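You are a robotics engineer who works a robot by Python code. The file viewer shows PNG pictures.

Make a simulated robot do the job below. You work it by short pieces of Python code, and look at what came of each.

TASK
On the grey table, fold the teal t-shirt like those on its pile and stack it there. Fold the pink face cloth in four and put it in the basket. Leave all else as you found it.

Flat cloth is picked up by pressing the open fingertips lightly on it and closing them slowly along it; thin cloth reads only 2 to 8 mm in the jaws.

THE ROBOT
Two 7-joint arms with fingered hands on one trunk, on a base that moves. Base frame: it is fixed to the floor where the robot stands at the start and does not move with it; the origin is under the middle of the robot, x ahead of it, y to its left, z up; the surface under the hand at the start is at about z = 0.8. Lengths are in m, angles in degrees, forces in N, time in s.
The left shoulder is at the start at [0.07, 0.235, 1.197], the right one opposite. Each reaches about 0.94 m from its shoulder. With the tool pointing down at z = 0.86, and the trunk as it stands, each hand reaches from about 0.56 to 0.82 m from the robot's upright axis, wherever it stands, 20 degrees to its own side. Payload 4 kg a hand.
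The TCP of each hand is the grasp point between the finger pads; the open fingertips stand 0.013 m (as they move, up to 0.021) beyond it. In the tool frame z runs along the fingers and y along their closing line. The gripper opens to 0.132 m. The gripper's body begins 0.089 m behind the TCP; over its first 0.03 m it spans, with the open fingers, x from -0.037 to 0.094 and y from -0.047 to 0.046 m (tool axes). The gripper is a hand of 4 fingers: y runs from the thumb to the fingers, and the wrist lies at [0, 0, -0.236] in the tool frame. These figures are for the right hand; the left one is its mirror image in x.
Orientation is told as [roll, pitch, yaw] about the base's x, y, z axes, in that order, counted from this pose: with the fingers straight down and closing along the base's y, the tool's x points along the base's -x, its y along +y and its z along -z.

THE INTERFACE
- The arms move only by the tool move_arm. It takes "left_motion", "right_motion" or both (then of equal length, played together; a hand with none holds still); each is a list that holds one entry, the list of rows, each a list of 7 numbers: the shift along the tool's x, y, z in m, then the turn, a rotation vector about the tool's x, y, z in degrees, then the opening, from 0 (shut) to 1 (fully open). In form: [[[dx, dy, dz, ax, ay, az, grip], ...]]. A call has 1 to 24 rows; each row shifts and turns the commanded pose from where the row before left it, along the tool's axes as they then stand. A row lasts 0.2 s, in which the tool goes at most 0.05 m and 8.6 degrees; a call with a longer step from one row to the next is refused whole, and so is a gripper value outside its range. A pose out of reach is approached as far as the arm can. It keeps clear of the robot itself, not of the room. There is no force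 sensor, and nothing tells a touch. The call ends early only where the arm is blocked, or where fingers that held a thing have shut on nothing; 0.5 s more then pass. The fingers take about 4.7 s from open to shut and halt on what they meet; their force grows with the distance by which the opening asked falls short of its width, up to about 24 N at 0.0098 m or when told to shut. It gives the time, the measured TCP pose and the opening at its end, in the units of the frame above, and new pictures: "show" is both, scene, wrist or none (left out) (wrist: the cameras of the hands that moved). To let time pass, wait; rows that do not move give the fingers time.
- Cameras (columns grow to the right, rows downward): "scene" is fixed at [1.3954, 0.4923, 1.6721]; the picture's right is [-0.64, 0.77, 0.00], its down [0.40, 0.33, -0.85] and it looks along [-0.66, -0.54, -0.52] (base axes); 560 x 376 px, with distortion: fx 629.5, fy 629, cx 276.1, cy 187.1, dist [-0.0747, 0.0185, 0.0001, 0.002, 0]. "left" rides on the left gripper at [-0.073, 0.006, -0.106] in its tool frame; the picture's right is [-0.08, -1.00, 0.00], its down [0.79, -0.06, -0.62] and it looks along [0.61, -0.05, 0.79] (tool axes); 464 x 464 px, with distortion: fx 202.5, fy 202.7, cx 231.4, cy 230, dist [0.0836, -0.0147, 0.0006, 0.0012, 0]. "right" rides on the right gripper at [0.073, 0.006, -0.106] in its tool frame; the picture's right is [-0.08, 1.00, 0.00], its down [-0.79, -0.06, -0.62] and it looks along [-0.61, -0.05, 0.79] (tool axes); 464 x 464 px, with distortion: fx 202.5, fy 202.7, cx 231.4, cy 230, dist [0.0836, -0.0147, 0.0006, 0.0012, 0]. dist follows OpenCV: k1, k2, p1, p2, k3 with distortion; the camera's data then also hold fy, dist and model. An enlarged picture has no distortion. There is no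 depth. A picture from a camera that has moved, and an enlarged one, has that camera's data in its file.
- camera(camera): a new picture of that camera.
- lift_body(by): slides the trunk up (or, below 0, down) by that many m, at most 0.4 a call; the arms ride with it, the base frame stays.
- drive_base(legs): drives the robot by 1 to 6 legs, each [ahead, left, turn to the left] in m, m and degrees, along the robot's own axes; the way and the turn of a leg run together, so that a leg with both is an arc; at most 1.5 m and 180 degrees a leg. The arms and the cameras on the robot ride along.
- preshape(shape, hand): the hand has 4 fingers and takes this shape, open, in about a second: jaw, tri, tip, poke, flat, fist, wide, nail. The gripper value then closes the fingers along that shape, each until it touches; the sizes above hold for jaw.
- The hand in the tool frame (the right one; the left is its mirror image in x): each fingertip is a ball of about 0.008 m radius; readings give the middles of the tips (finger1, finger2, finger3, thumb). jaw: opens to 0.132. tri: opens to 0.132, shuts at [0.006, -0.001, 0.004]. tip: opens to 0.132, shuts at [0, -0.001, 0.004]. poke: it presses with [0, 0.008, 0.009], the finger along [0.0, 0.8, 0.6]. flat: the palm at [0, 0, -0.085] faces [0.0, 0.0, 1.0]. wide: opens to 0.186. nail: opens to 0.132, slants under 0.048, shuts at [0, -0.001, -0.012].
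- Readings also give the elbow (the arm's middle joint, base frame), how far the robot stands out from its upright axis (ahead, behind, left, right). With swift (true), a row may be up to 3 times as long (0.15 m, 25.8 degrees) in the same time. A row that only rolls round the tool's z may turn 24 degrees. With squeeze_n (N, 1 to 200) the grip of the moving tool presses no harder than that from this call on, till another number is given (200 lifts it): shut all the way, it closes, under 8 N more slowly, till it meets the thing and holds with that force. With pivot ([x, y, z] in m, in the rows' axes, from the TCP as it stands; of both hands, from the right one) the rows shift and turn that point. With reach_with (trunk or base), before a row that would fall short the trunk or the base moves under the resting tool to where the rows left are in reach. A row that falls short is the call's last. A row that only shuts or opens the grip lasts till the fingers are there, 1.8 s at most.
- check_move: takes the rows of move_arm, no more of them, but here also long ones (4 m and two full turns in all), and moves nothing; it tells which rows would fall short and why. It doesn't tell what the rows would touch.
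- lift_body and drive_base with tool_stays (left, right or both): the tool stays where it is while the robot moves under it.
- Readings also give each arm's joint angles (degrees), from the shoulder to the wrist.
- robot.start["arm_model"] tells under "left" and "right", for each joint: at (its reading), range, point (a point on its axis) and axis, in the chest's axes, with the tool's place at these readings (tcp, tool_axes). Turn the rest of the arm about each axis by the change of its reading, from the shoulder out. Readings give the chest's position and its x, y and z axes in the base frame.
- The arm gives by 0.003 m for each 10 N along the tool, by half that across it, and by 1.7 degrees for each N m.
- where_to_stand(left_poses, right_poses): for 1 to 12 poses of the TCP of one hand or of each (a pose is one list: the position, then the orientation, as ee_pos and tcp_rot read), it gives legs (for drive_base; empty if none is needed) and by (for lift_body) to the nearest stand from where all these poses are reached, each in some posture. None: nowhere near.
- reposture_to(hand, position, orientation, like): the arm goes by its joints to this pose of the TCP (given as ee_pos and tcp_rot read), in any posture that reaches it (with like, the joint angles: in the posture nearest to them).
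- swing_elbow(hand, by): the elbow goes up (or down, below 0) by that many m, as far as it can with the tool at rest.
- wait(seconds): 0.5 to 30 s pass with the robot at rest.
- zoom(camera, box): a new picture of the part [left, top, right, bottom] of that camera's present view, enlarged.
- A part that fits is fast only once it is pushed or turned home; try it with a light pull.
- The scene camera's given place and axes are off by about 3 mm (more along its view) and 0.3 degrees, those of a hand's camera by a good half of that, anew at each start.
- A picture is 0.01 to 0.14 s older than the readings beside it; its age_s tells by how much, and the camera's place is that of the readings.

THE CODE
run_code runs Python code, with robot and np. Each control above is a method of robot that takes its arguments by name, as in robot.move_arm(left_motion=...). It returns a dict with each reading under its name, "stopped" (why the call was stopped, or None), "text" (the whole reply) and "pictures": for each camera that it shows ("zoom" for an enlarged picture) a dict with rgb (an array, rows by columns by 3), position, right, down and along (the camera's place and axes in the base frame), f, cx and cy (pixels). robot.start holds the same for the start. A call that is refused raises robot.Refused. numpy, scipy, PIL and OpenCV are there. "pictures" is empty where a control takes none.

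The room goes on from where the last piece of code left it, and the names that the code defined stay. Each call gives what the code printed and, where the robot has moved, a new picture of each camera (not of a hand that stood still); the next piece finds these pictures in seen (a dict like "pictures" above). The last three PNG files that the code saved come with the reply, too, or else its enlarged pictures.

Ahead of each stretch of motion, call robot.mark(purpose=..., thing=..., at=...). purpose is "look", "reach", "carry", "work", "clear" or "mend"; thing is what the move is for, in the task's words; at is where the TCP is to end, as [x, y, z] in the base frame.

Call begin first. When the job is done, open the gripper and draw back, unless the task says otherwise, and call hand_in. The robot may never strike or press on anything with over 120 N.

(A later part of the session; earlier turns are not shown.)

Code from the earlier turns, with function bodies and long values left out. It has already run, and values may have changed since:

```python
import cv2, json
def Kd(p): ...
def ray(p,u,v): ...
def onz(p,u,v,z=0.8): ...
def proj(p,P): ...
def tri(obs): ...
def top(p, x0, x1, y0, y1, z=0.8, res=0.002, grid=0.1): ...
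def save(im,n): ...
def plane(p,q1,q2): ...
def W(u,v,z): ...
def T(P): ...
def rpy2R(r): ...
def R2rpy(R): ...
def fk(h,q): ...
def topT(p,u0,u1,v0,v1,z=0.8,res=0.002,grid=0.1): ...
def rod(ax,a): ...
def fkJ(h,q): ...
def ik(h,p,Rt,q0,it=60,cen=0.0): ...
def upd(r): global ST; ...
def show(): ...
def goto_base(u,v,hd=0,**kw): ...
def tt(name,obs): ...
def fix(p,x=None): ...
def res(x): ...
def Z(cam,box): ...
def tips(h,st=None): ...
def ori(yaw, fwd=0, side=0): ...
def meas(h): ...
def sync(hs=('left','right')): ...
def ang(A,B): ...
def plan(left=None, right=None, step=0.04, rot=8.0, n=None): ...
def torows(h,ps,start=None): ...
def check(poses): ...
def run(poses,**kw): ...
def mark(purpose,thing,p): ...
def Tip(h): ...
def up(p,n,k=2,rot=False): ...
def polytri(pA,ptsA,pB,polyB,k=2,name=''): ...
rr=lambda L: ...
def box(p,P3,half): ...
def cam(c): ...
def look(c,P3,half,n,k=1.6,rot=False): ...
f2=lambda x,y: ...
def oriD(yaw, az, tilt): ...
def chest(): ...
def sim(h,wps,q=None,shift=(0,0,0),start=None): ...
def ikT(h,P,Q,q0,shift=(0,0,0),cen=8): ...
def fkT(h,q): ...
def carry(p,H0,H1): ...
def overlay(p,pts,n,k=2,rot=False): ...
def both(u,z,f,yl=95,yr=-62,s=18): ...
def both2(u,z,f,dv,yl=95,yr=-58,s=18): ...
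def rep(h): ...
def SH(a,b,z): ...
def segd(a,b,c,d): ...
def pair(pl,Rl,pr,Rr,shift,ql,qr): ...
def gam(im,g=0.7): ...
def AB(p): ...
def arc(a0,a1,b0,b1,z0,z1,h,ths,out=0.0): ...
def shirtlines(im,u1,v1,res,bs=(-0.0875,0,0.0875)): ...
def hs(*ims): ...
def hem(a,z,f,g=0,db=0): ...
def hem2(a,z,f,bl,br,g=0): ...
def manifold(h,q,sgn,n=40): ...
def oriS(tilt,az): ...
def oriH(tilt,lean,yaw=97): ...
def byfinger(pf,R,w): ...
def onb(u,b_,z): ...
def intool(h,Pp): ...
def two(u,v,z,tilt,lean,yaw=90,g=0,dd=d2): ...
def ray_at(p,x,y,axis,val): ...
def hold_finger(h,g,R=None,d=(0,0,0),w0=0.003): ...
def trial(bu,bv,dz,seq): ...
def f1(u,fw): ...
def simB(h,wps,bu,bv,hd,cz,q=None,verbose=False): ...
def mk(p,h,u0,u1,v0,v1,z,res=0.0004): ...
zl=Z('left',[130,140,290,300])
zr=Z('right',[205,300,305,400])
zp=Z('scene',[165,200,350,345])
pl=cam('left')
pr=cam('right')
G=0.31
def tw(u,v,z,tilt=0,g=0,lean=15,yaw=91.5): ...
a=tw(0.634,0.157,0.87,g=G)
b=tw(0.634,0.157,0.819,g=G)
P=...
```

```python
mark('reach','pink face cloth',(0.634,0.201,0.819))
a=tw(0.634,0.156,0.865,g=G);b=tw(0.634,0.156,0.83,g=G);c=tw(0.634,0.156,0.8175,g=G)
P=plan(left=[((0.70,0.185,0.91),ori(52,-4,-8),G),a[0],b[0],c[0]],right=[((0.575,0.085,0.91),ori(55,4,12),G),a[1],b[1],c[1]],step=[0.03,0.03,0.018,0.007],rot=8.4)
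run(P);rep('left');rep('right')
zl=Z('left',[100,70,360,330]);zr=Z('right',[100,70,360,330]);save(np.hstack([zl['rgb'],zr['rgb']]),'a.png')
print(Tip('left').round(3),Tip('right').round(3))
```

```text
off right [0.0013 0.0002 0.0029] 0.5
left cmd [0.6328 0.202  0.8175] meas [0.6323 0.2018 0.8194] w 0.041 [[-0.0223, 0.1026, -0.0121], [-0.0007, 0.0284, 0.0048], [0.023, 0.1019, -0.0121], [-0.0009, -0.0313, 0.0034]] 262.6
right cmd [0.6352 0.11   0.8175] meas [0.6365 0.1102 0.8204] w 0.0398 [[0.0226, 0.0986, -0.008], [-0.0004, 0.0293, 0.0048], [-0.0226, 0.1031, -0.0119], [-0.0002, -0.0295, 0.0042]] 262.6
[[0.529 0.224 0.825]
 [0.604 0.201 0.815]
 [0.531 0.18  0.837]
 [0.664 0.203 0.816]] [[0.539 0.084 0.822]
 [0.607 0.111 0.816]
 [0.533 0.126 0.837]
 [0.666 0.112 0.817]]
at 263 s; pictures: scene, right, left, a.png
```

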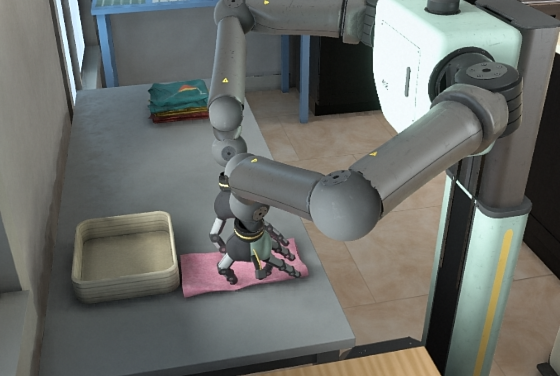

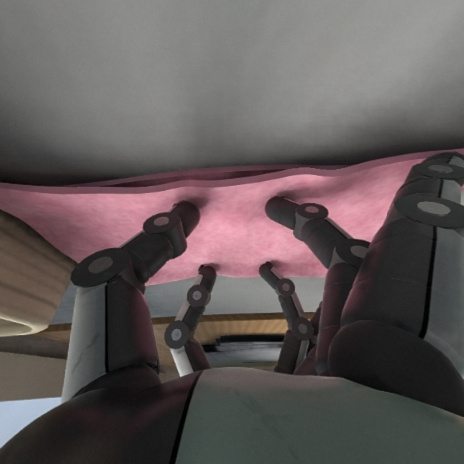

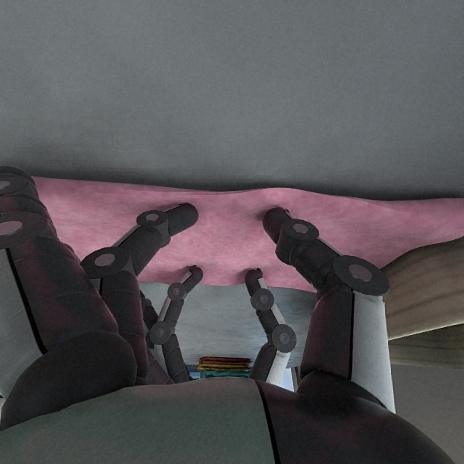

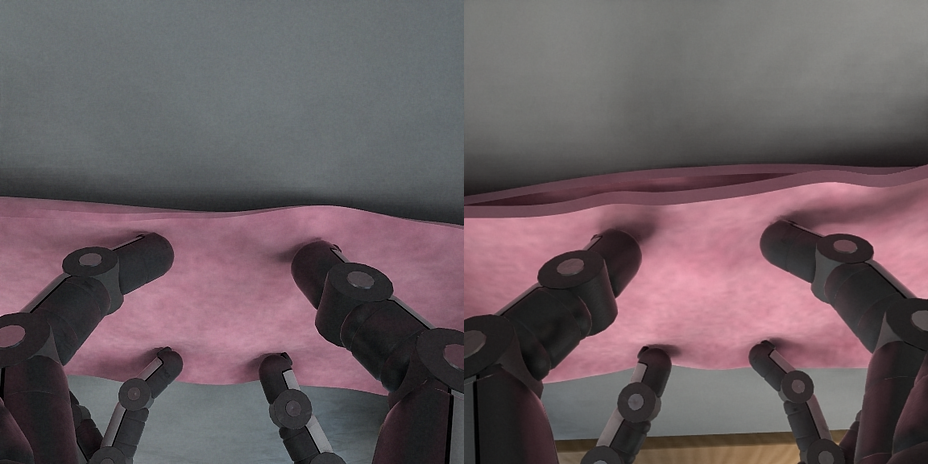

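```python
mark('work','pink face cloth',(0.634,0.201,0.819))
P2=plan(left=[(None,None,0.0)],right=[(None,None,0.0)],n=11)
run(P2,squeeze_n=16);rep('left');rep('right')
zl=Z('left',[130,100,330,300]);zr=Z('right',[130,100,330,300]);save(cv2.resize(np.hstack([zl['rgb'],zr['rgb']]),None,fx=1.3,fy=1.3),'a.png')
zp=Z('scene',[175,225,320,315]);up(zp,'b.png',1.8)
```

```text
off right [0.0017 0.0008 0.002 ] 0.4
left cmd [0.6328 0.202  0.8175] meas [0.6324 0.202  0.8187] w 0.0125 [[-0.0232, 0.0778, 0.0039], [0.0004, 0.0076, 0.0034], [0.022, 0.0782, 0.0034], [0.0, -0.0132, 0.0024]] 265.7
right cmd [0.6352 0.11   0.8175] meas [0.6369 0.1108 0.8195] w 0.013 [[0.0231, 0.0865, 0.0002], [0.0006, 0.0105, 0.0029], [-0.0231, 0.0774, 0.0034], [0.0001, -0.0129, 0.002]] 265.7
at 266 s; pictures: scene, right, left, a.png, b.png
```

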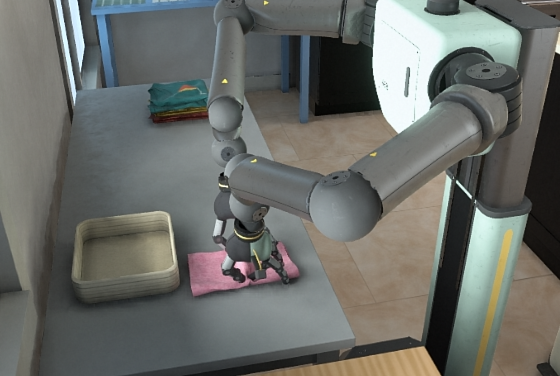

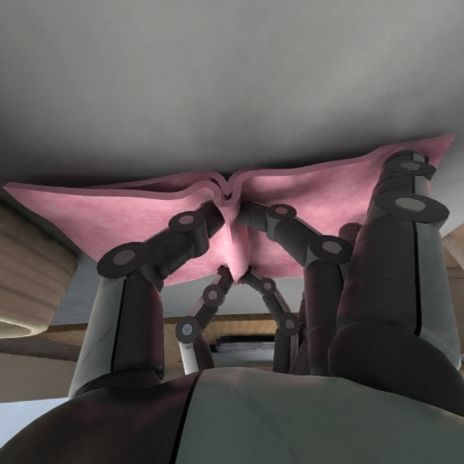

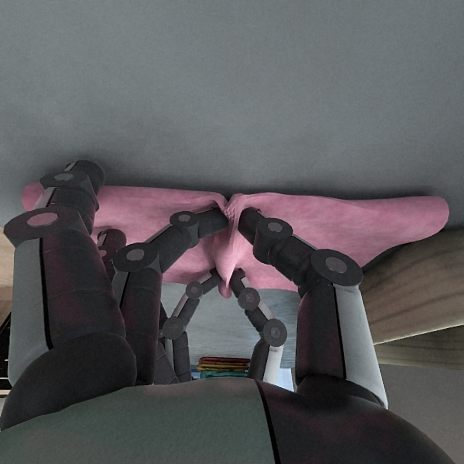

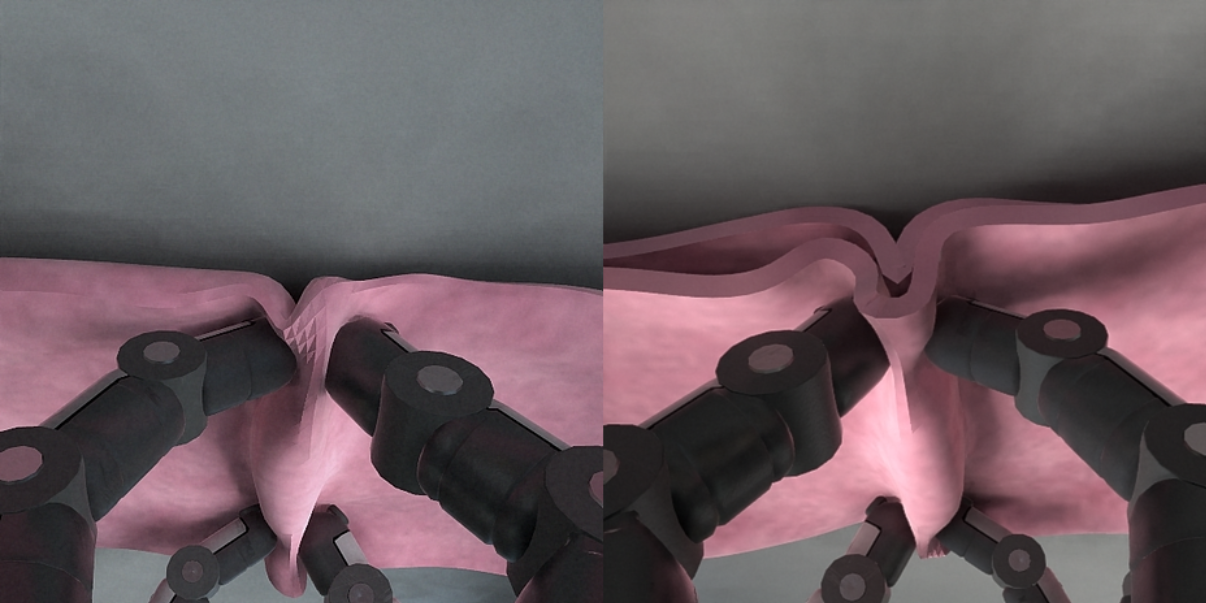

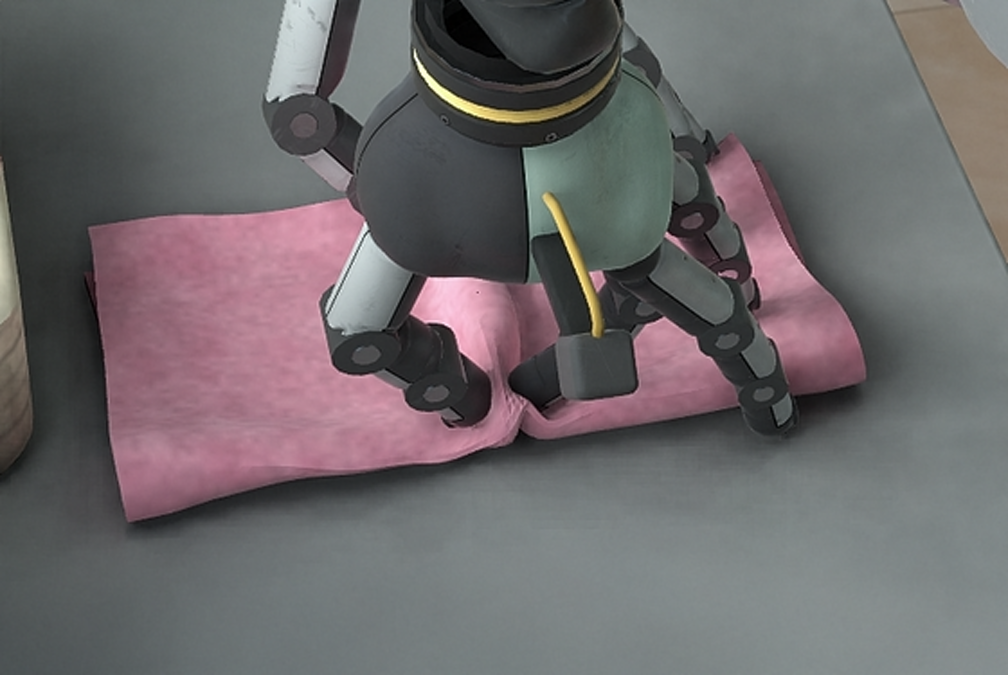

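```python
mark('work','pink face cloth',(0.634,0.202,0.88))
a=tw(0.634,0.156,0.84);b=tw(0.634,0.156,0.88)
P=plan(left=[a[0],b[0]],right=[a[1],b[1]],step=[0.008,0.014])
run(P,squeeze_n=20);rep('left');rep('right')
zl=Z('left',[110,60,350,300]);zr=Z('right',[110,60,350,300]);save(cv2.resize(np.hstack([zl['rgb'],zr['rgb']]),None,fx=1.3,fy=1.3),'a.png')
zp=Z('scene',[175,215,320,315]);up(zp,'b.png',1.8)
```

```text
left cmd [0.6328 0.202  0.88  ] meas [0.6322 0.202  0.8804] w 0.0112 [[-0.0231, 0.0773, 0.0036], [0.0004, 0.0076, 0.0034], [0.0226, 0.0775, 0.0025], [0.0002, -0.0122, 0.002]] 267.4
right cmd [0.6352 0.11   0.88  ] meas [0.6359 0.1104 0.8808] w 0.0112 [[0.0232, 0.0891, -0.0014], [-0.0011, 0.0091, 0.0034], [-0.0229, 0.0769, 0.0037], [0.0004, -0.0123, 0.0019]] 267.4
at 267 s; pictures: scene, right, left, a.png, b.png
```

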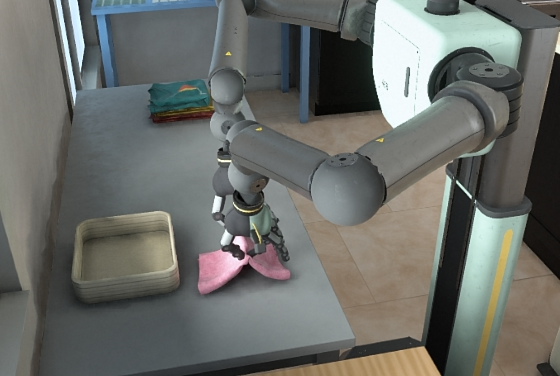

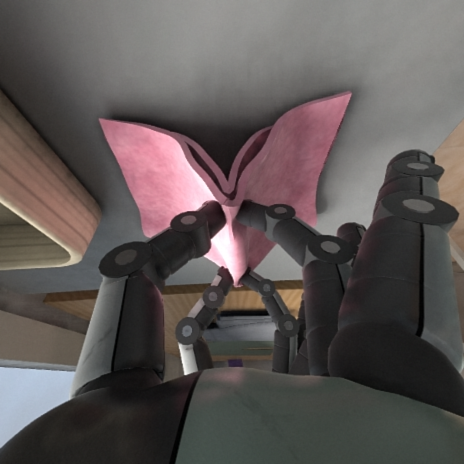

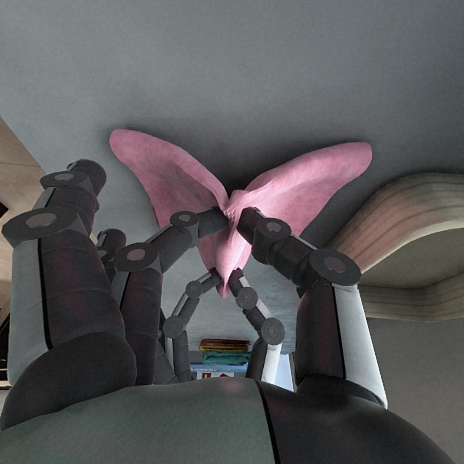

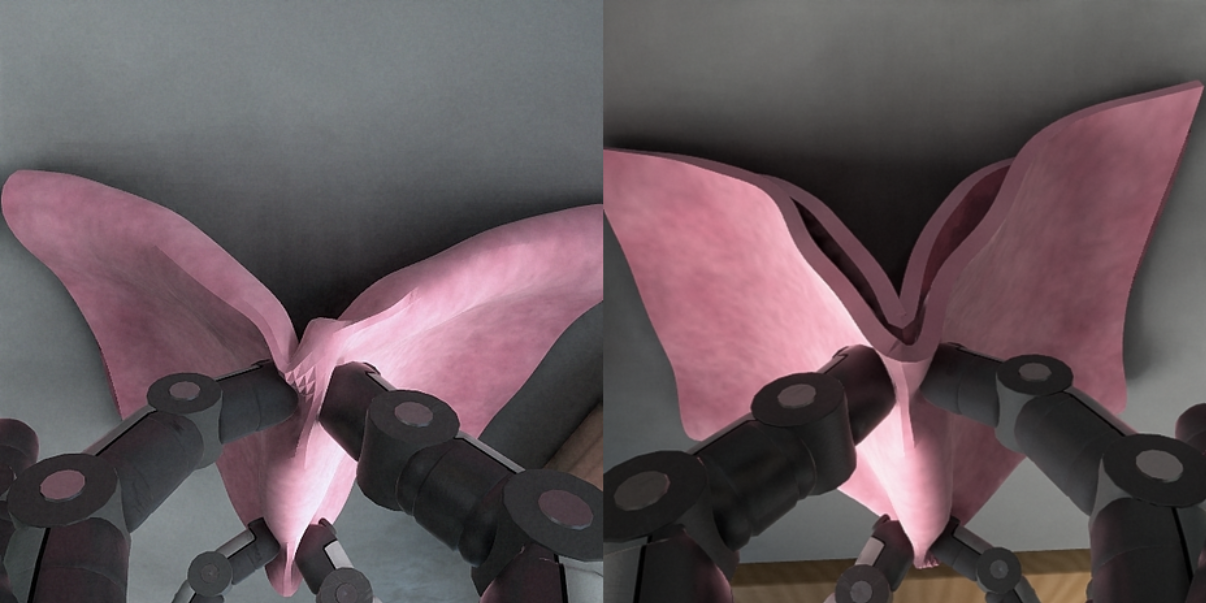

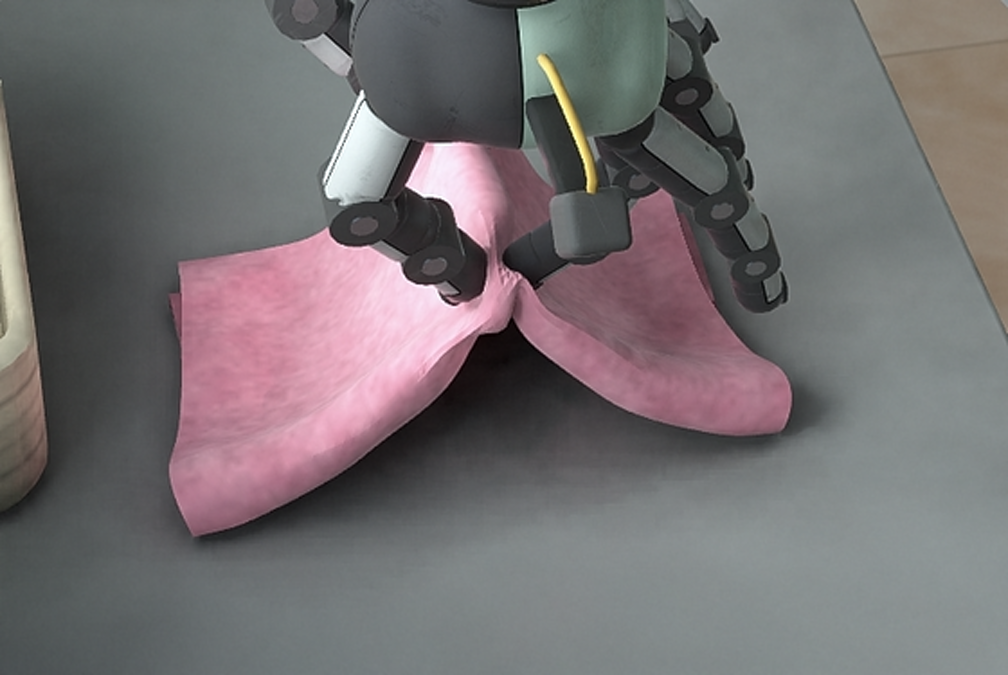

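```python
mark('carry','pink face cloth',(0.64,0.17,0.98))
a=tw(0.634,0.156,0.94);b=tw(0.64,0.125,0.98,yaw=90)
P=plan(left=[a[0],b[0]],right=[a[1],b[1]],step=[0.02,0.022])
run(P,squeeze_n=20);rep('left');rep('right')
zl=Z('left',[110,40,350,280]);zr=Z('right',[110,40,350,280]);save(cv2.resize(np.hstack([zl['rgb'],zr['rgb']]),None,fx=1.3,fy=1.3),'a.png')
zp=Z('scene',[165,170,320,295]);up(zp,'b.png',1.8)
```

```text
left cmd [0.64  0.171 0.98 ] meas [0.6394 0.1698 0.9799] w 0.0112 [[-0.0231, 0.0773, 0.0036], [0.0004, 0.0076, 0.0034], [0.0226, 0.0775, 0.0025], [0.0002, -0.0122, 0.002]] 269.1
right cmd [0.64  0.079 0.98 ] meas [0.6403 0.0784 0.9805] w 0.0112 [[0.0232, 0.0891, -0.0014], [-0.0011, 0.0091, 0.0034], [-0.0229, 0.0769, 0.0037], [0.0004, -0.0123, 0.0019]] 269.1
at 270 s; pictures: scene, right, left, a.png, b.png
```

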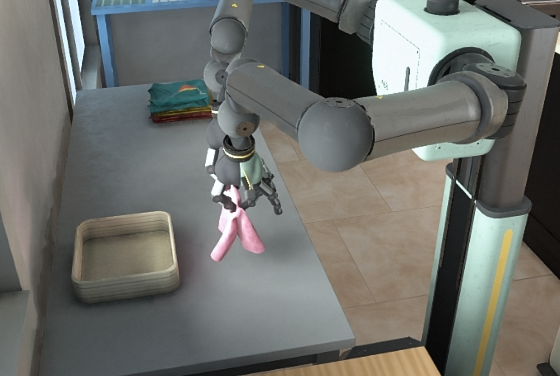

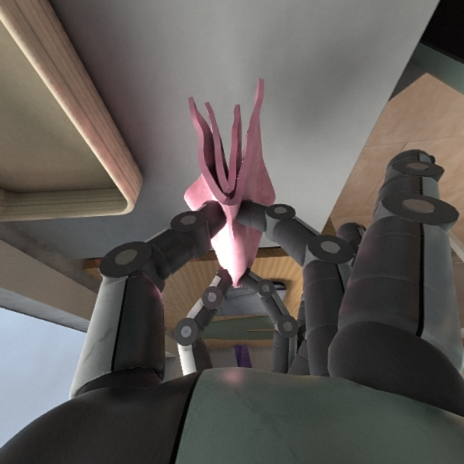

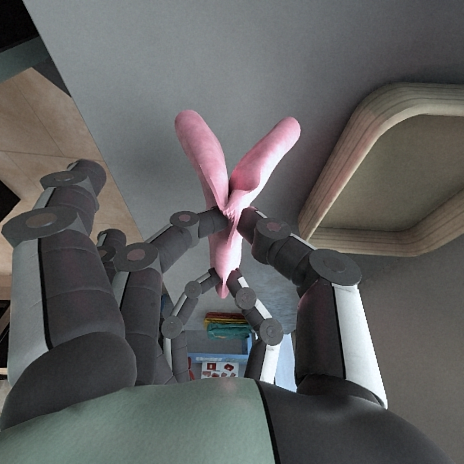

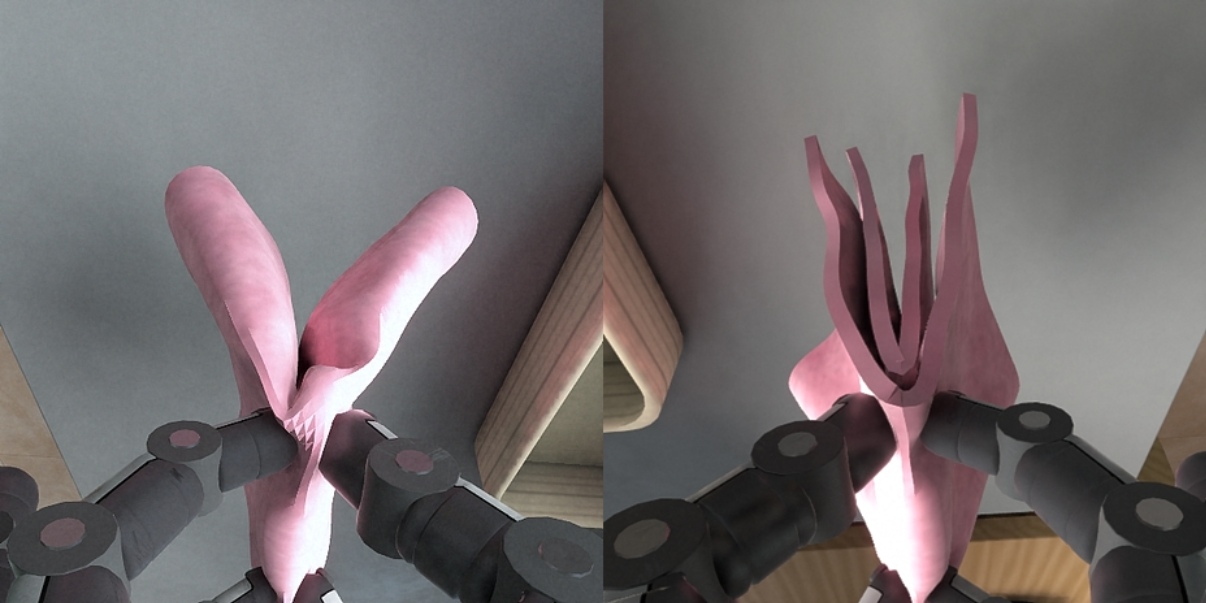

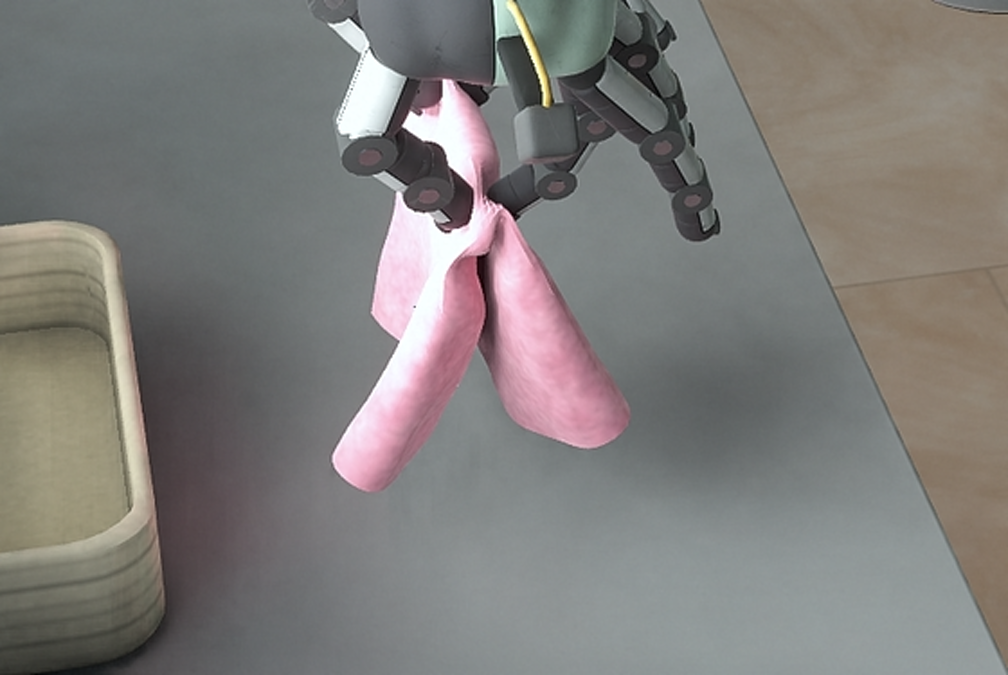

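```python
pl=cam('left');pr=cam('right');ps=cam('scene')
tt('lead L corner',[(zl,462/1.3,195/1.3),(zp,352/1.8,482/1.8)])
tt('trail L corner',[(zl,195/1.3,168/1.3),(zp,605/1.8,440/1.8)])
tt('lead R corner',[(zr,(811-603)/1.3,137/1.3),(zp,373/1.8,315/1.8)])
print('trail R', T(onz(zr,(968-603)/1.3,95/1.3,0.857)))
zb=Z('scene',[60,200,195,315])
for z in (0.855,0.865,0.875):
    save(np.hstack([topT(q,0.74,1.03,-0.08,0.24,z,0.001,0.05) for q in (zb,pl,pr)]),'abc'[int(round((z-0.855)*100))]+'.png')
```

```text
lead L corner [0.6974 0.1764 0.8598] [0.0014, 0.0014]
trail L corner [0.5977 0.182  0.8689] [0.0003, 0.0003]
lead R corner [0.6731 0.0568 0.8565] [0.001, 0.001]
trail R [0.61642028 0.04845875 0.857     ]
at 271 s; pictures: a.png, b.png, c.png
```

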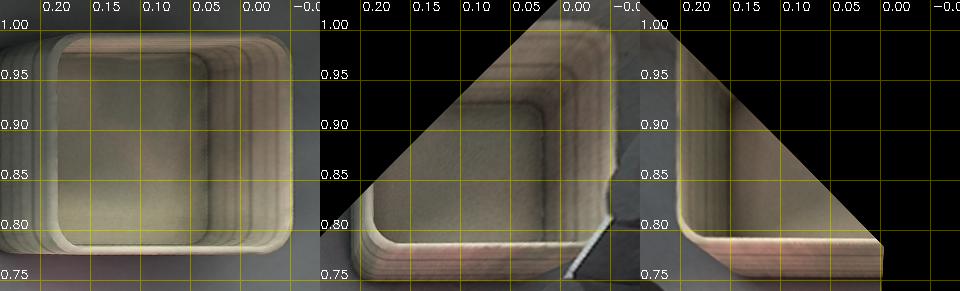

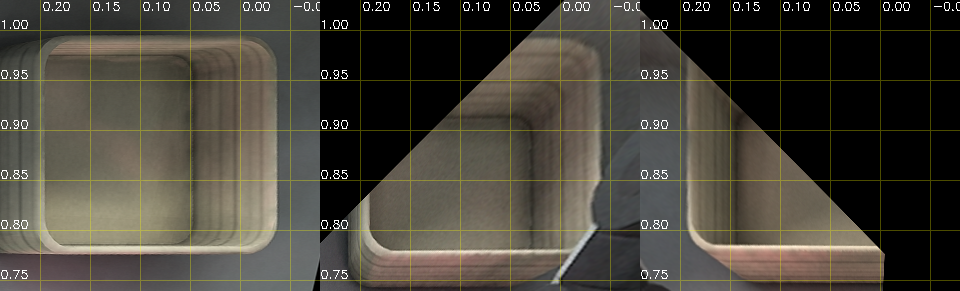

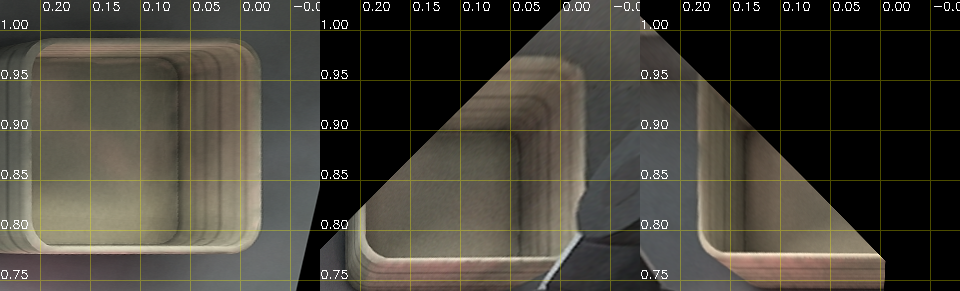

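```python
a=tt('distal',[(zp,430/1.8,192/1.8),(zl,413/1.3,462/1.3)]);b=tt('middle',[(zp,368/1.8,155/1.8),(zl,563/1.3,545/1.3)])
p,R=meas('left');print((R.T@(a-p)).round(3),(R.T@(b-p)).round(3))
seq=[tw(0.64,0.125,0.98,yaw=90),tw(0.72,0.088,0.96,-8,yaw=90),tw(0.82,0.086,0.945,-15,yaw=90),tw(0.865,0.086,0.915,-14,yaw=90),tw(0.90,0.086,0.885,-10,yaw=90),tw(0.915,0.086,0.865,-5,yaw=90),tw(0.93,0.086,0.87,0,yaw=90),tw(0.92,0.086,0.97,0,yaw=90)]
for bu in (0.26,0.28):
    print(bu,[simB(h,[w[i][:2] for w in seq],bu,0.075,0,1.258) for i,h in enumerate(('left','right'))])
mark('carry','pink face cloth',(0.64,0.17,0.98))
r=goto_base(0.28,0.075,tool_stays='both');print(r['stopped']);show();rep('left');rep('right')
```

```text
distal [0.6623 0.1809 0.9939] [0.0, 0.0]
middle [0.6854 0.1883 1.0173] [0.0005, 0.0005]
[-0.007 -0.023 -0.016] [-0.008 -0.046 -0.041]
0.26 [(np.float64(0.0), np.float64(9.0)), (np.float64(0.0), np.float64(16.0))]
0.28 [(np.float64(0.0), np.float64(5.0)), (np.float64(0.0), np.float64(13.0))]
None
left T [0.6375 0.1694 0.9805] rpyT [ 0.2 14.9 90.1] w 0.0112 q [99.6, 45.1, -94.6, 139.4, -71.4, 4.8, 5.7]
right T [0.6397 0.0779 0.9805] rpyT [ -0.1 -15.3  89.9] w 0.011 q [112.6, 23.0, -108.4, 131.7, -54.9, 4.5, 18.9]
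base T [0.28  0.074 0.   ] -0.1 chest [0.2691, -0.1185, 1.258] t 274.5
left cmd [0.64  0.171 0.98 ] meas [0.6375 0.1694 0.9805] w 0.0112 [[-0.0231, 0.0773, 0.0036], [0.0004, 0.0076, 0.0034], [0.0226, 0.0775, 0.0025], [0.0002, -0.0122, 0.002]] 274.5
right cmd [0.64  0.079 0.98 ] meas [0.6397 0.0779 0.9805] w 0.011 [[0.0232, 0.0891, -0.0014], [-0.0011, 0.0091, 0.0034], [-0.0229, 0.0769, 0.0037], [0.0004, -0.0123, 0.0019]] 274.5
at 275 s; pictures: scene
```

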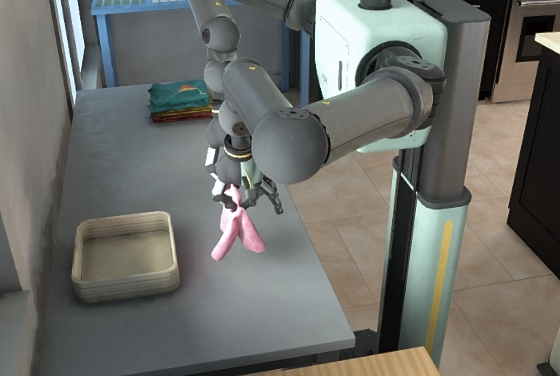

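```python
mark('carry','pink face cloth',(0.868,0.132,0.912))
seq=[tw(0.71,0.090,0.962,-8,yaw=90),tw(0.80,0.086,0.952,-15,yaw=90),tw(0.84,0.086,0.935,-15,yaw=90),tw(0.868,0.086,0.912,-14,yaw=90)]
P=plan(left=[w[0] for w in seq],right=[w[1] for w in seq],step=[0.028,0.02,0.018,0.016])
check(P);run(P,squeeze_n=20);show()
zp=Z('scene',[55,170,210,315]);up(zp,'b.png',2)
```

```text
14 rows: every row is in reach
left fingertips at the last pose, as now bent (base frame): [[0.713, -0.368, 0.921], [0.753, -0.428, 0.911], [0.687, -0.404, 0.934], [0.769, -0.44, 0.907]]
right fingertips at the last pose, as now bent (base frame): [[0.623, -0.47, 0.929], [0.699, -0.5, 0.912], [0.662, -0.442, 0.933], [0.715, -0.513, 0.908]]
 off left [-0.0025 -0.0034 -0.0006] 0.2
 off right [ 0.     -0.0027  0.    ] 0.3
left T [0.8655 0.1286 0.9114] rpyT [14.3 14.5 93.6] w 0.0105 q [96.0, 14.5, -111.9, 66.1, -69.1, 33.1, -34.1]
right T [0.868  0.0373 0.912 ] rpyT [ 14.3 -14.8  86.2] w 0.0095 q [101.7, 10.1, -124.3, 68.3, -54.9, 41.2, -23.7]
base T [0.279 0.074 0.   ] -0.1 chest [0.2705, -0.12, 1.2581] t 278.9
at 279 s; pictures: scene, right, left, b.png
```

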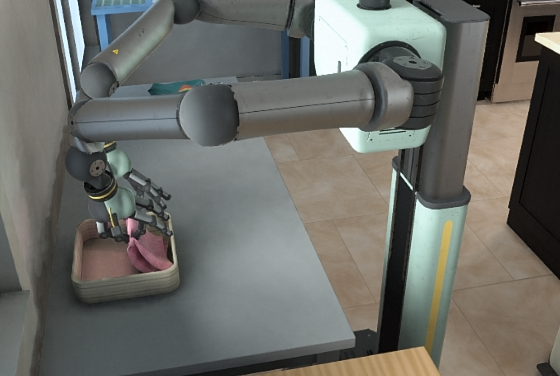

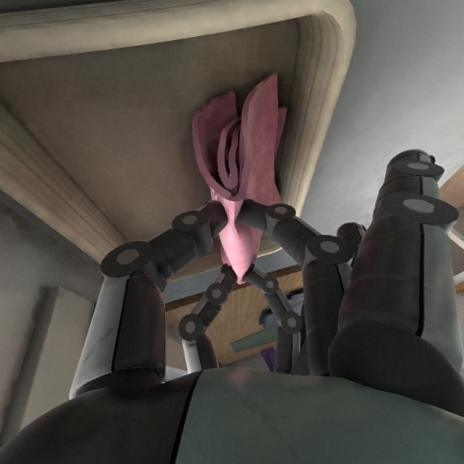

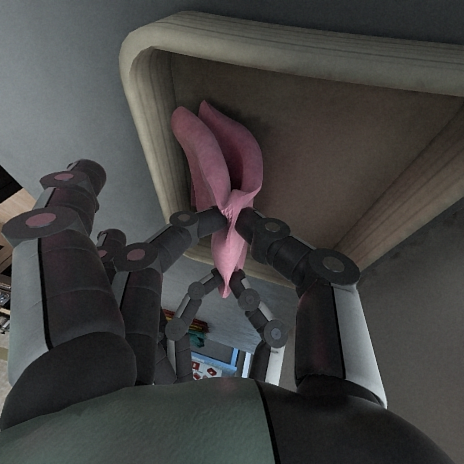

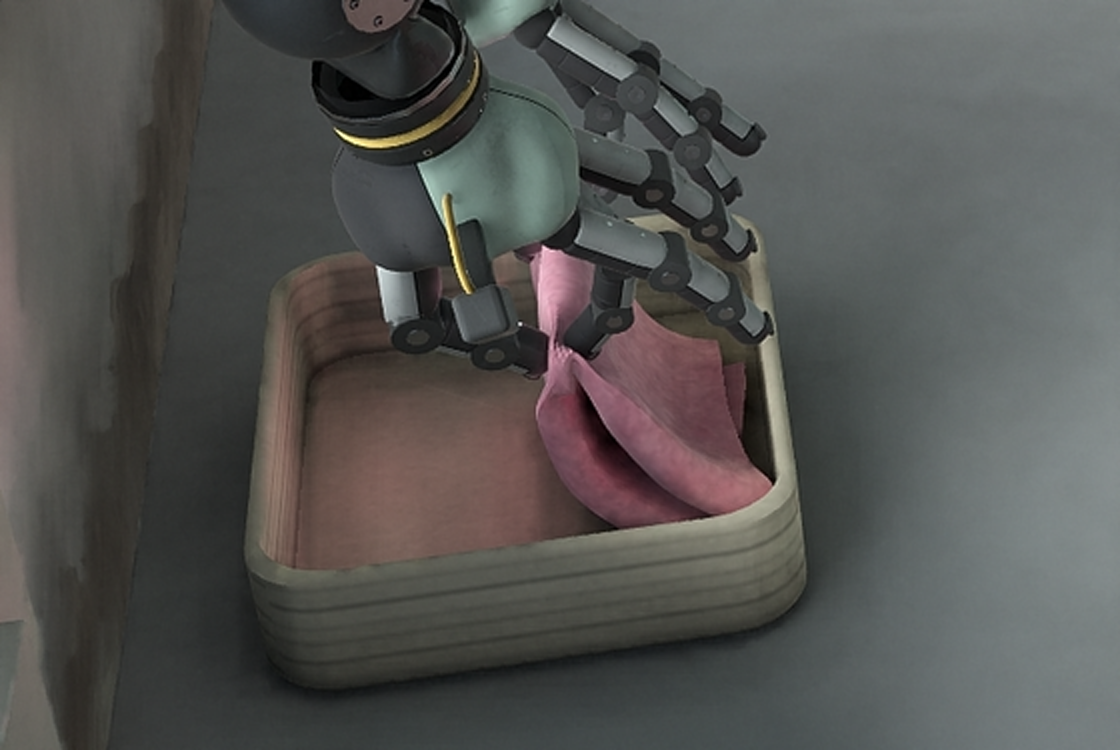

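```python
zl=Z('left',[150,80,300,230]);zr=Z('right',[160,60,320,220]);save(cv2.resize(np.hstack([zl['rgb'],zr['rgb']]),None,fx=1.4,fy=1.4),'a.png')
```

```text
at 279 s; pictures: a.png
```

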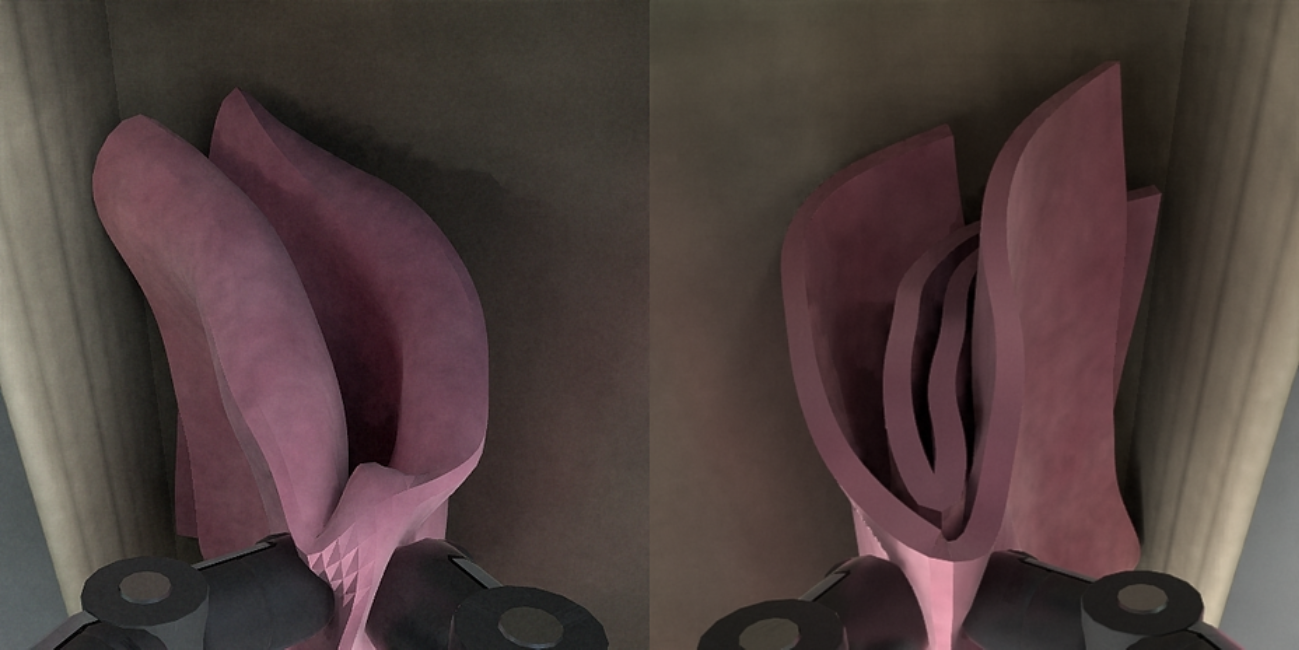

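```python
mark('carry','pink face cloth',(0.912,0.132,0.866))
seq=[tw(0.895,0.087,0.888,-18,yaw=90),tw(0.913,0.087,0.866,-17,yaw=90)]
P=plan(left=[w[0] for w in seq],right=[w[1] for w in seq],step=[0.013,0.011])
check(P);run(P,squeeze_n=20);show()
zp=Z('scene',[55,190,195,315]);up(zp,'b.png',2)
zl=Z('left',[100,80,310,290]);zr=Z('right',[150,70,360,280]);save(cv2.resize(np.hstack([zl['rgb'],zr['rgb']]),None,fx=1.4,fy=1.4),'a.png')
```

```text
6 rows: every row is in reach
left fingertips at the last pose, as now bent (base frame): [[0.749, -0.396, 0.879], [0.788, -0.454, 0.865], [0.724, -0.432, 0.891], [0.805, -0.466, 0.86]]
right fingertips at the last pose, as now bent (base frame): [[0.66, -0.497, 0.888], [0.734, -0.525, 0.866], [0.699, -0.47, 0.891], [0.75, -0.539, 0.862]]
 off left [-0.002  -0.0032  0.    ] 0.2
 off right [-0.0003 -0.003   0.0011] 0.3
left T [0.911  0.1298 0.866 ] rpyT [17.7 14.2 94.4] w 0.0103 q [89.9, -3.8, -133.3, 32.1, -65.4, 57.8, -44.8]
right T [0.9127 0.038  0.8671] rpyT [ 17.4 -14.6  85.5] w 0.0095 q [93.2, -3.5, -138.0, 40.2, -51.1, 59.3, -29.8]
base T [0.279 0.074 0.   ] -0.1 chest [0.2707, -0.12, 1.2581] t 281.3
at 281 s; pictures: scene, right, left, b.png, a.png
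```

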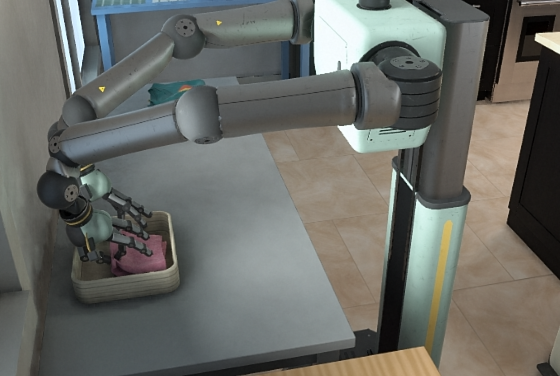

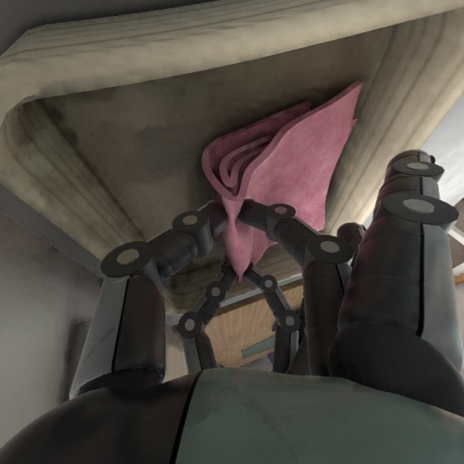

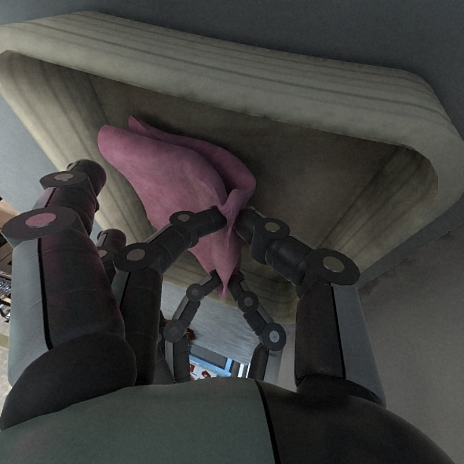

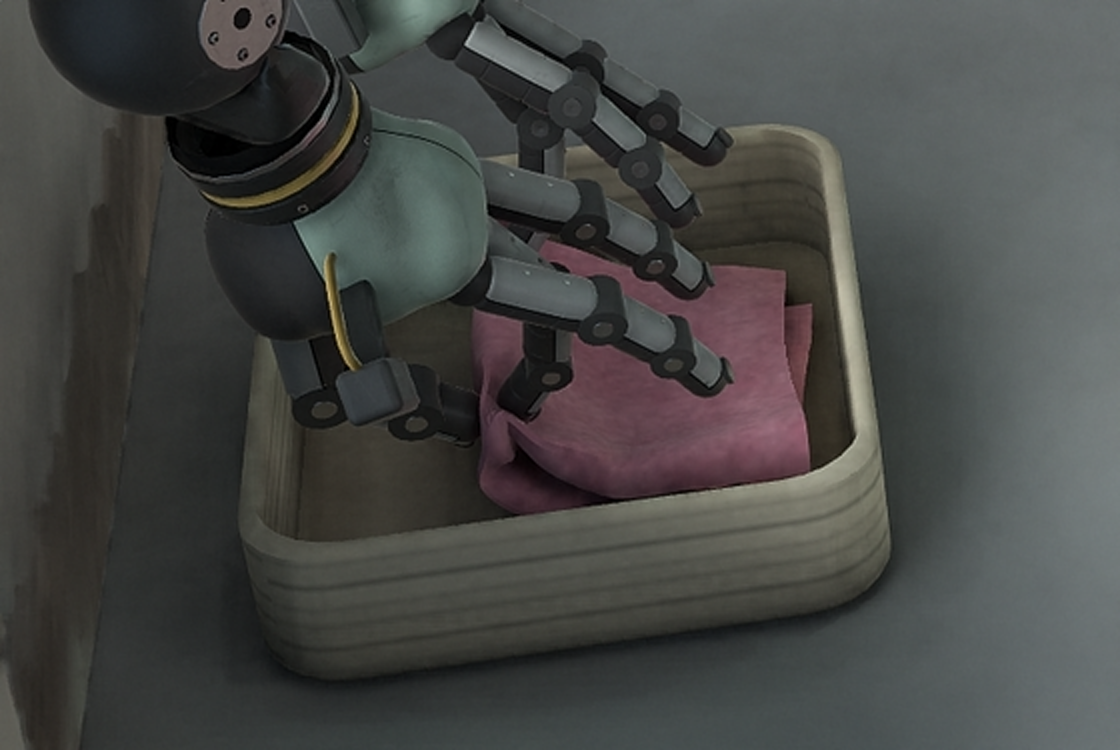

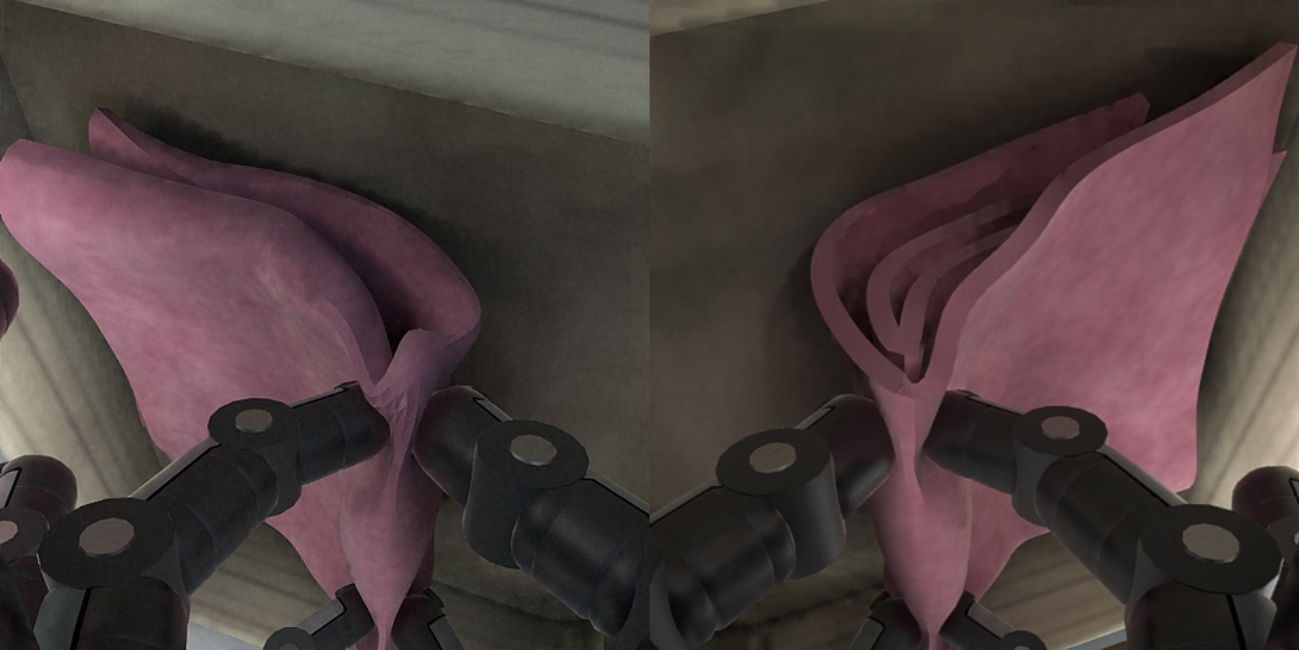

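```python
print('L top',T(onz(zl,12/1.4,142/1.4,0.825)).round(3),'L bot',T(onz(zl,100/1.4,108/1.4,0.811)).round(3))
tt('R top',[(zr,(1290-650)/1.4,45/1.4),(zp,786/2,270/2)]);tt('R 2nd',[(zr,(1283-650)/1.4,152/1.4),(zp,811/2,304/2)])
print('R bot',T(onz(zr,(1143-650)/1.4,97/1.4,0.811)).round(3))
pl=cam('left');pr=cam('right')
save(np.hstack([topT(q,0.74,1.03,-0.08,0.24,0.863,0.0006,0.05) for q in (pl,pr)]),'a.png')
print(Tip('left').round(3),Tip('right').round(3))
```

```text
L top [0.794 0.141 0.825] L bot [0.811 0.147 0.811]
R top [0.803  0.0012 0.8179] [0.0012, 0.0012]
R 2nd [0.7944 0.0266 0.8182] [0.0006, 0.0006]
R bot [0.835 0.008 0.811]
[[0.834 0.151 0.88 ]
 [0.902 0.129 0.864]
 [0.838 0.107 0.892]
 [0.921 0.129 0.861]] [[0.826 0.015 0.888]
 [0.902 0.039 0.867]
 [0.84  0.061 0.892]
 [0.923 0.039 0.862]]
at 281 s; pictures: a.png
```

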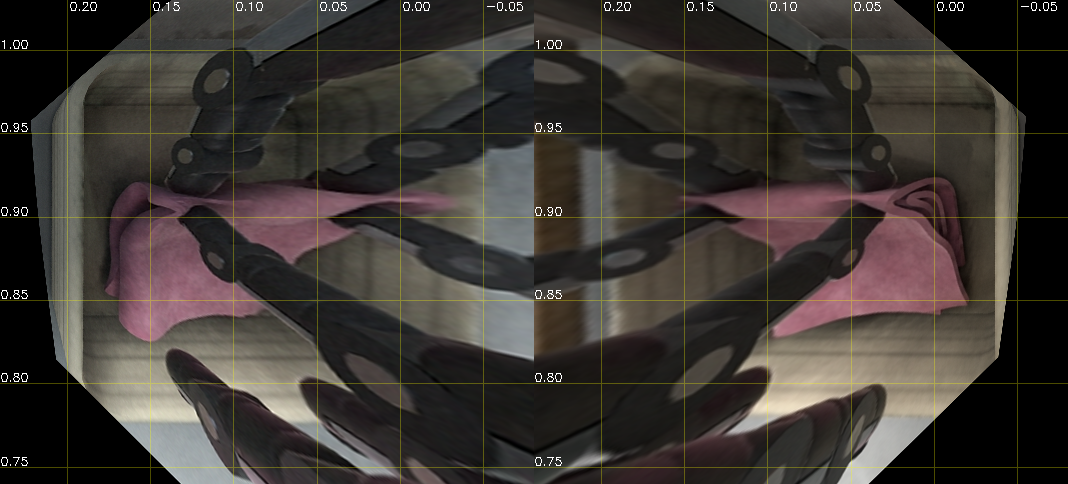

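```python
mark('carry','pink face cloth',(0.926,0.133,0.867))
a=tw(0.930,0.087,0.867,-11,yaw=95)
P=plan(left=[a[0]],right=[a[1]],step=0.007)
check(P);run(P,squeeze_n=20);show()
zp=Z('scene',[55,190,195,315]);up(zp,'b.png',2)
zl=Z('left',[80,80,310,310]);zr=Z('right',[150,70,380,300]);save(cv2.resize(np.hstack([zl['rgb'],zr['rgb']]),None,fx=1.4,fy=1.4),'a.png')
```

```text
4 rows: every row is in reach
left fingertips at the last pose, as now bent (base frame): [[0.753, -0.407, 0.872], [0.798, -0.463, 0.864], [0.73, -0.445, 0.884], [0.815, -0.474, 0.862]]
right fingertips at the last pose, as now bent (base frame): [[0.673, -0.516, 0.879], [0.751, -0.539, 0.866], [0.709, -0.485, 0.884], [0.768, -0.551, 0.864]]
 off left [-0.0034 -0.0033 -0.0007] 0.3
 off right [-0.0002 -0.0027  0.0006] 0.3
left T [0.9225 0.1296 0.8663] rpyT [11.6 14.5 98.1] w 0.01 q [89.9, 5.9, -115.3, 44.8, -67.0, 35.5, -39.6]
right T [0.9339 0.0385 0.8676] rpyT [ 11.4 -15.   92. ] w 0.0092 q [93.9, -3.9, -138.8, 40.1, -48.1, 56.1, -33.1]
base T [0.279 0.074 0.   ] -0.1 chest [0.2709, -0.1201, 1.2581] t 282.8
at 283 s; pictures: scene, right, left, b.png, a.png
```

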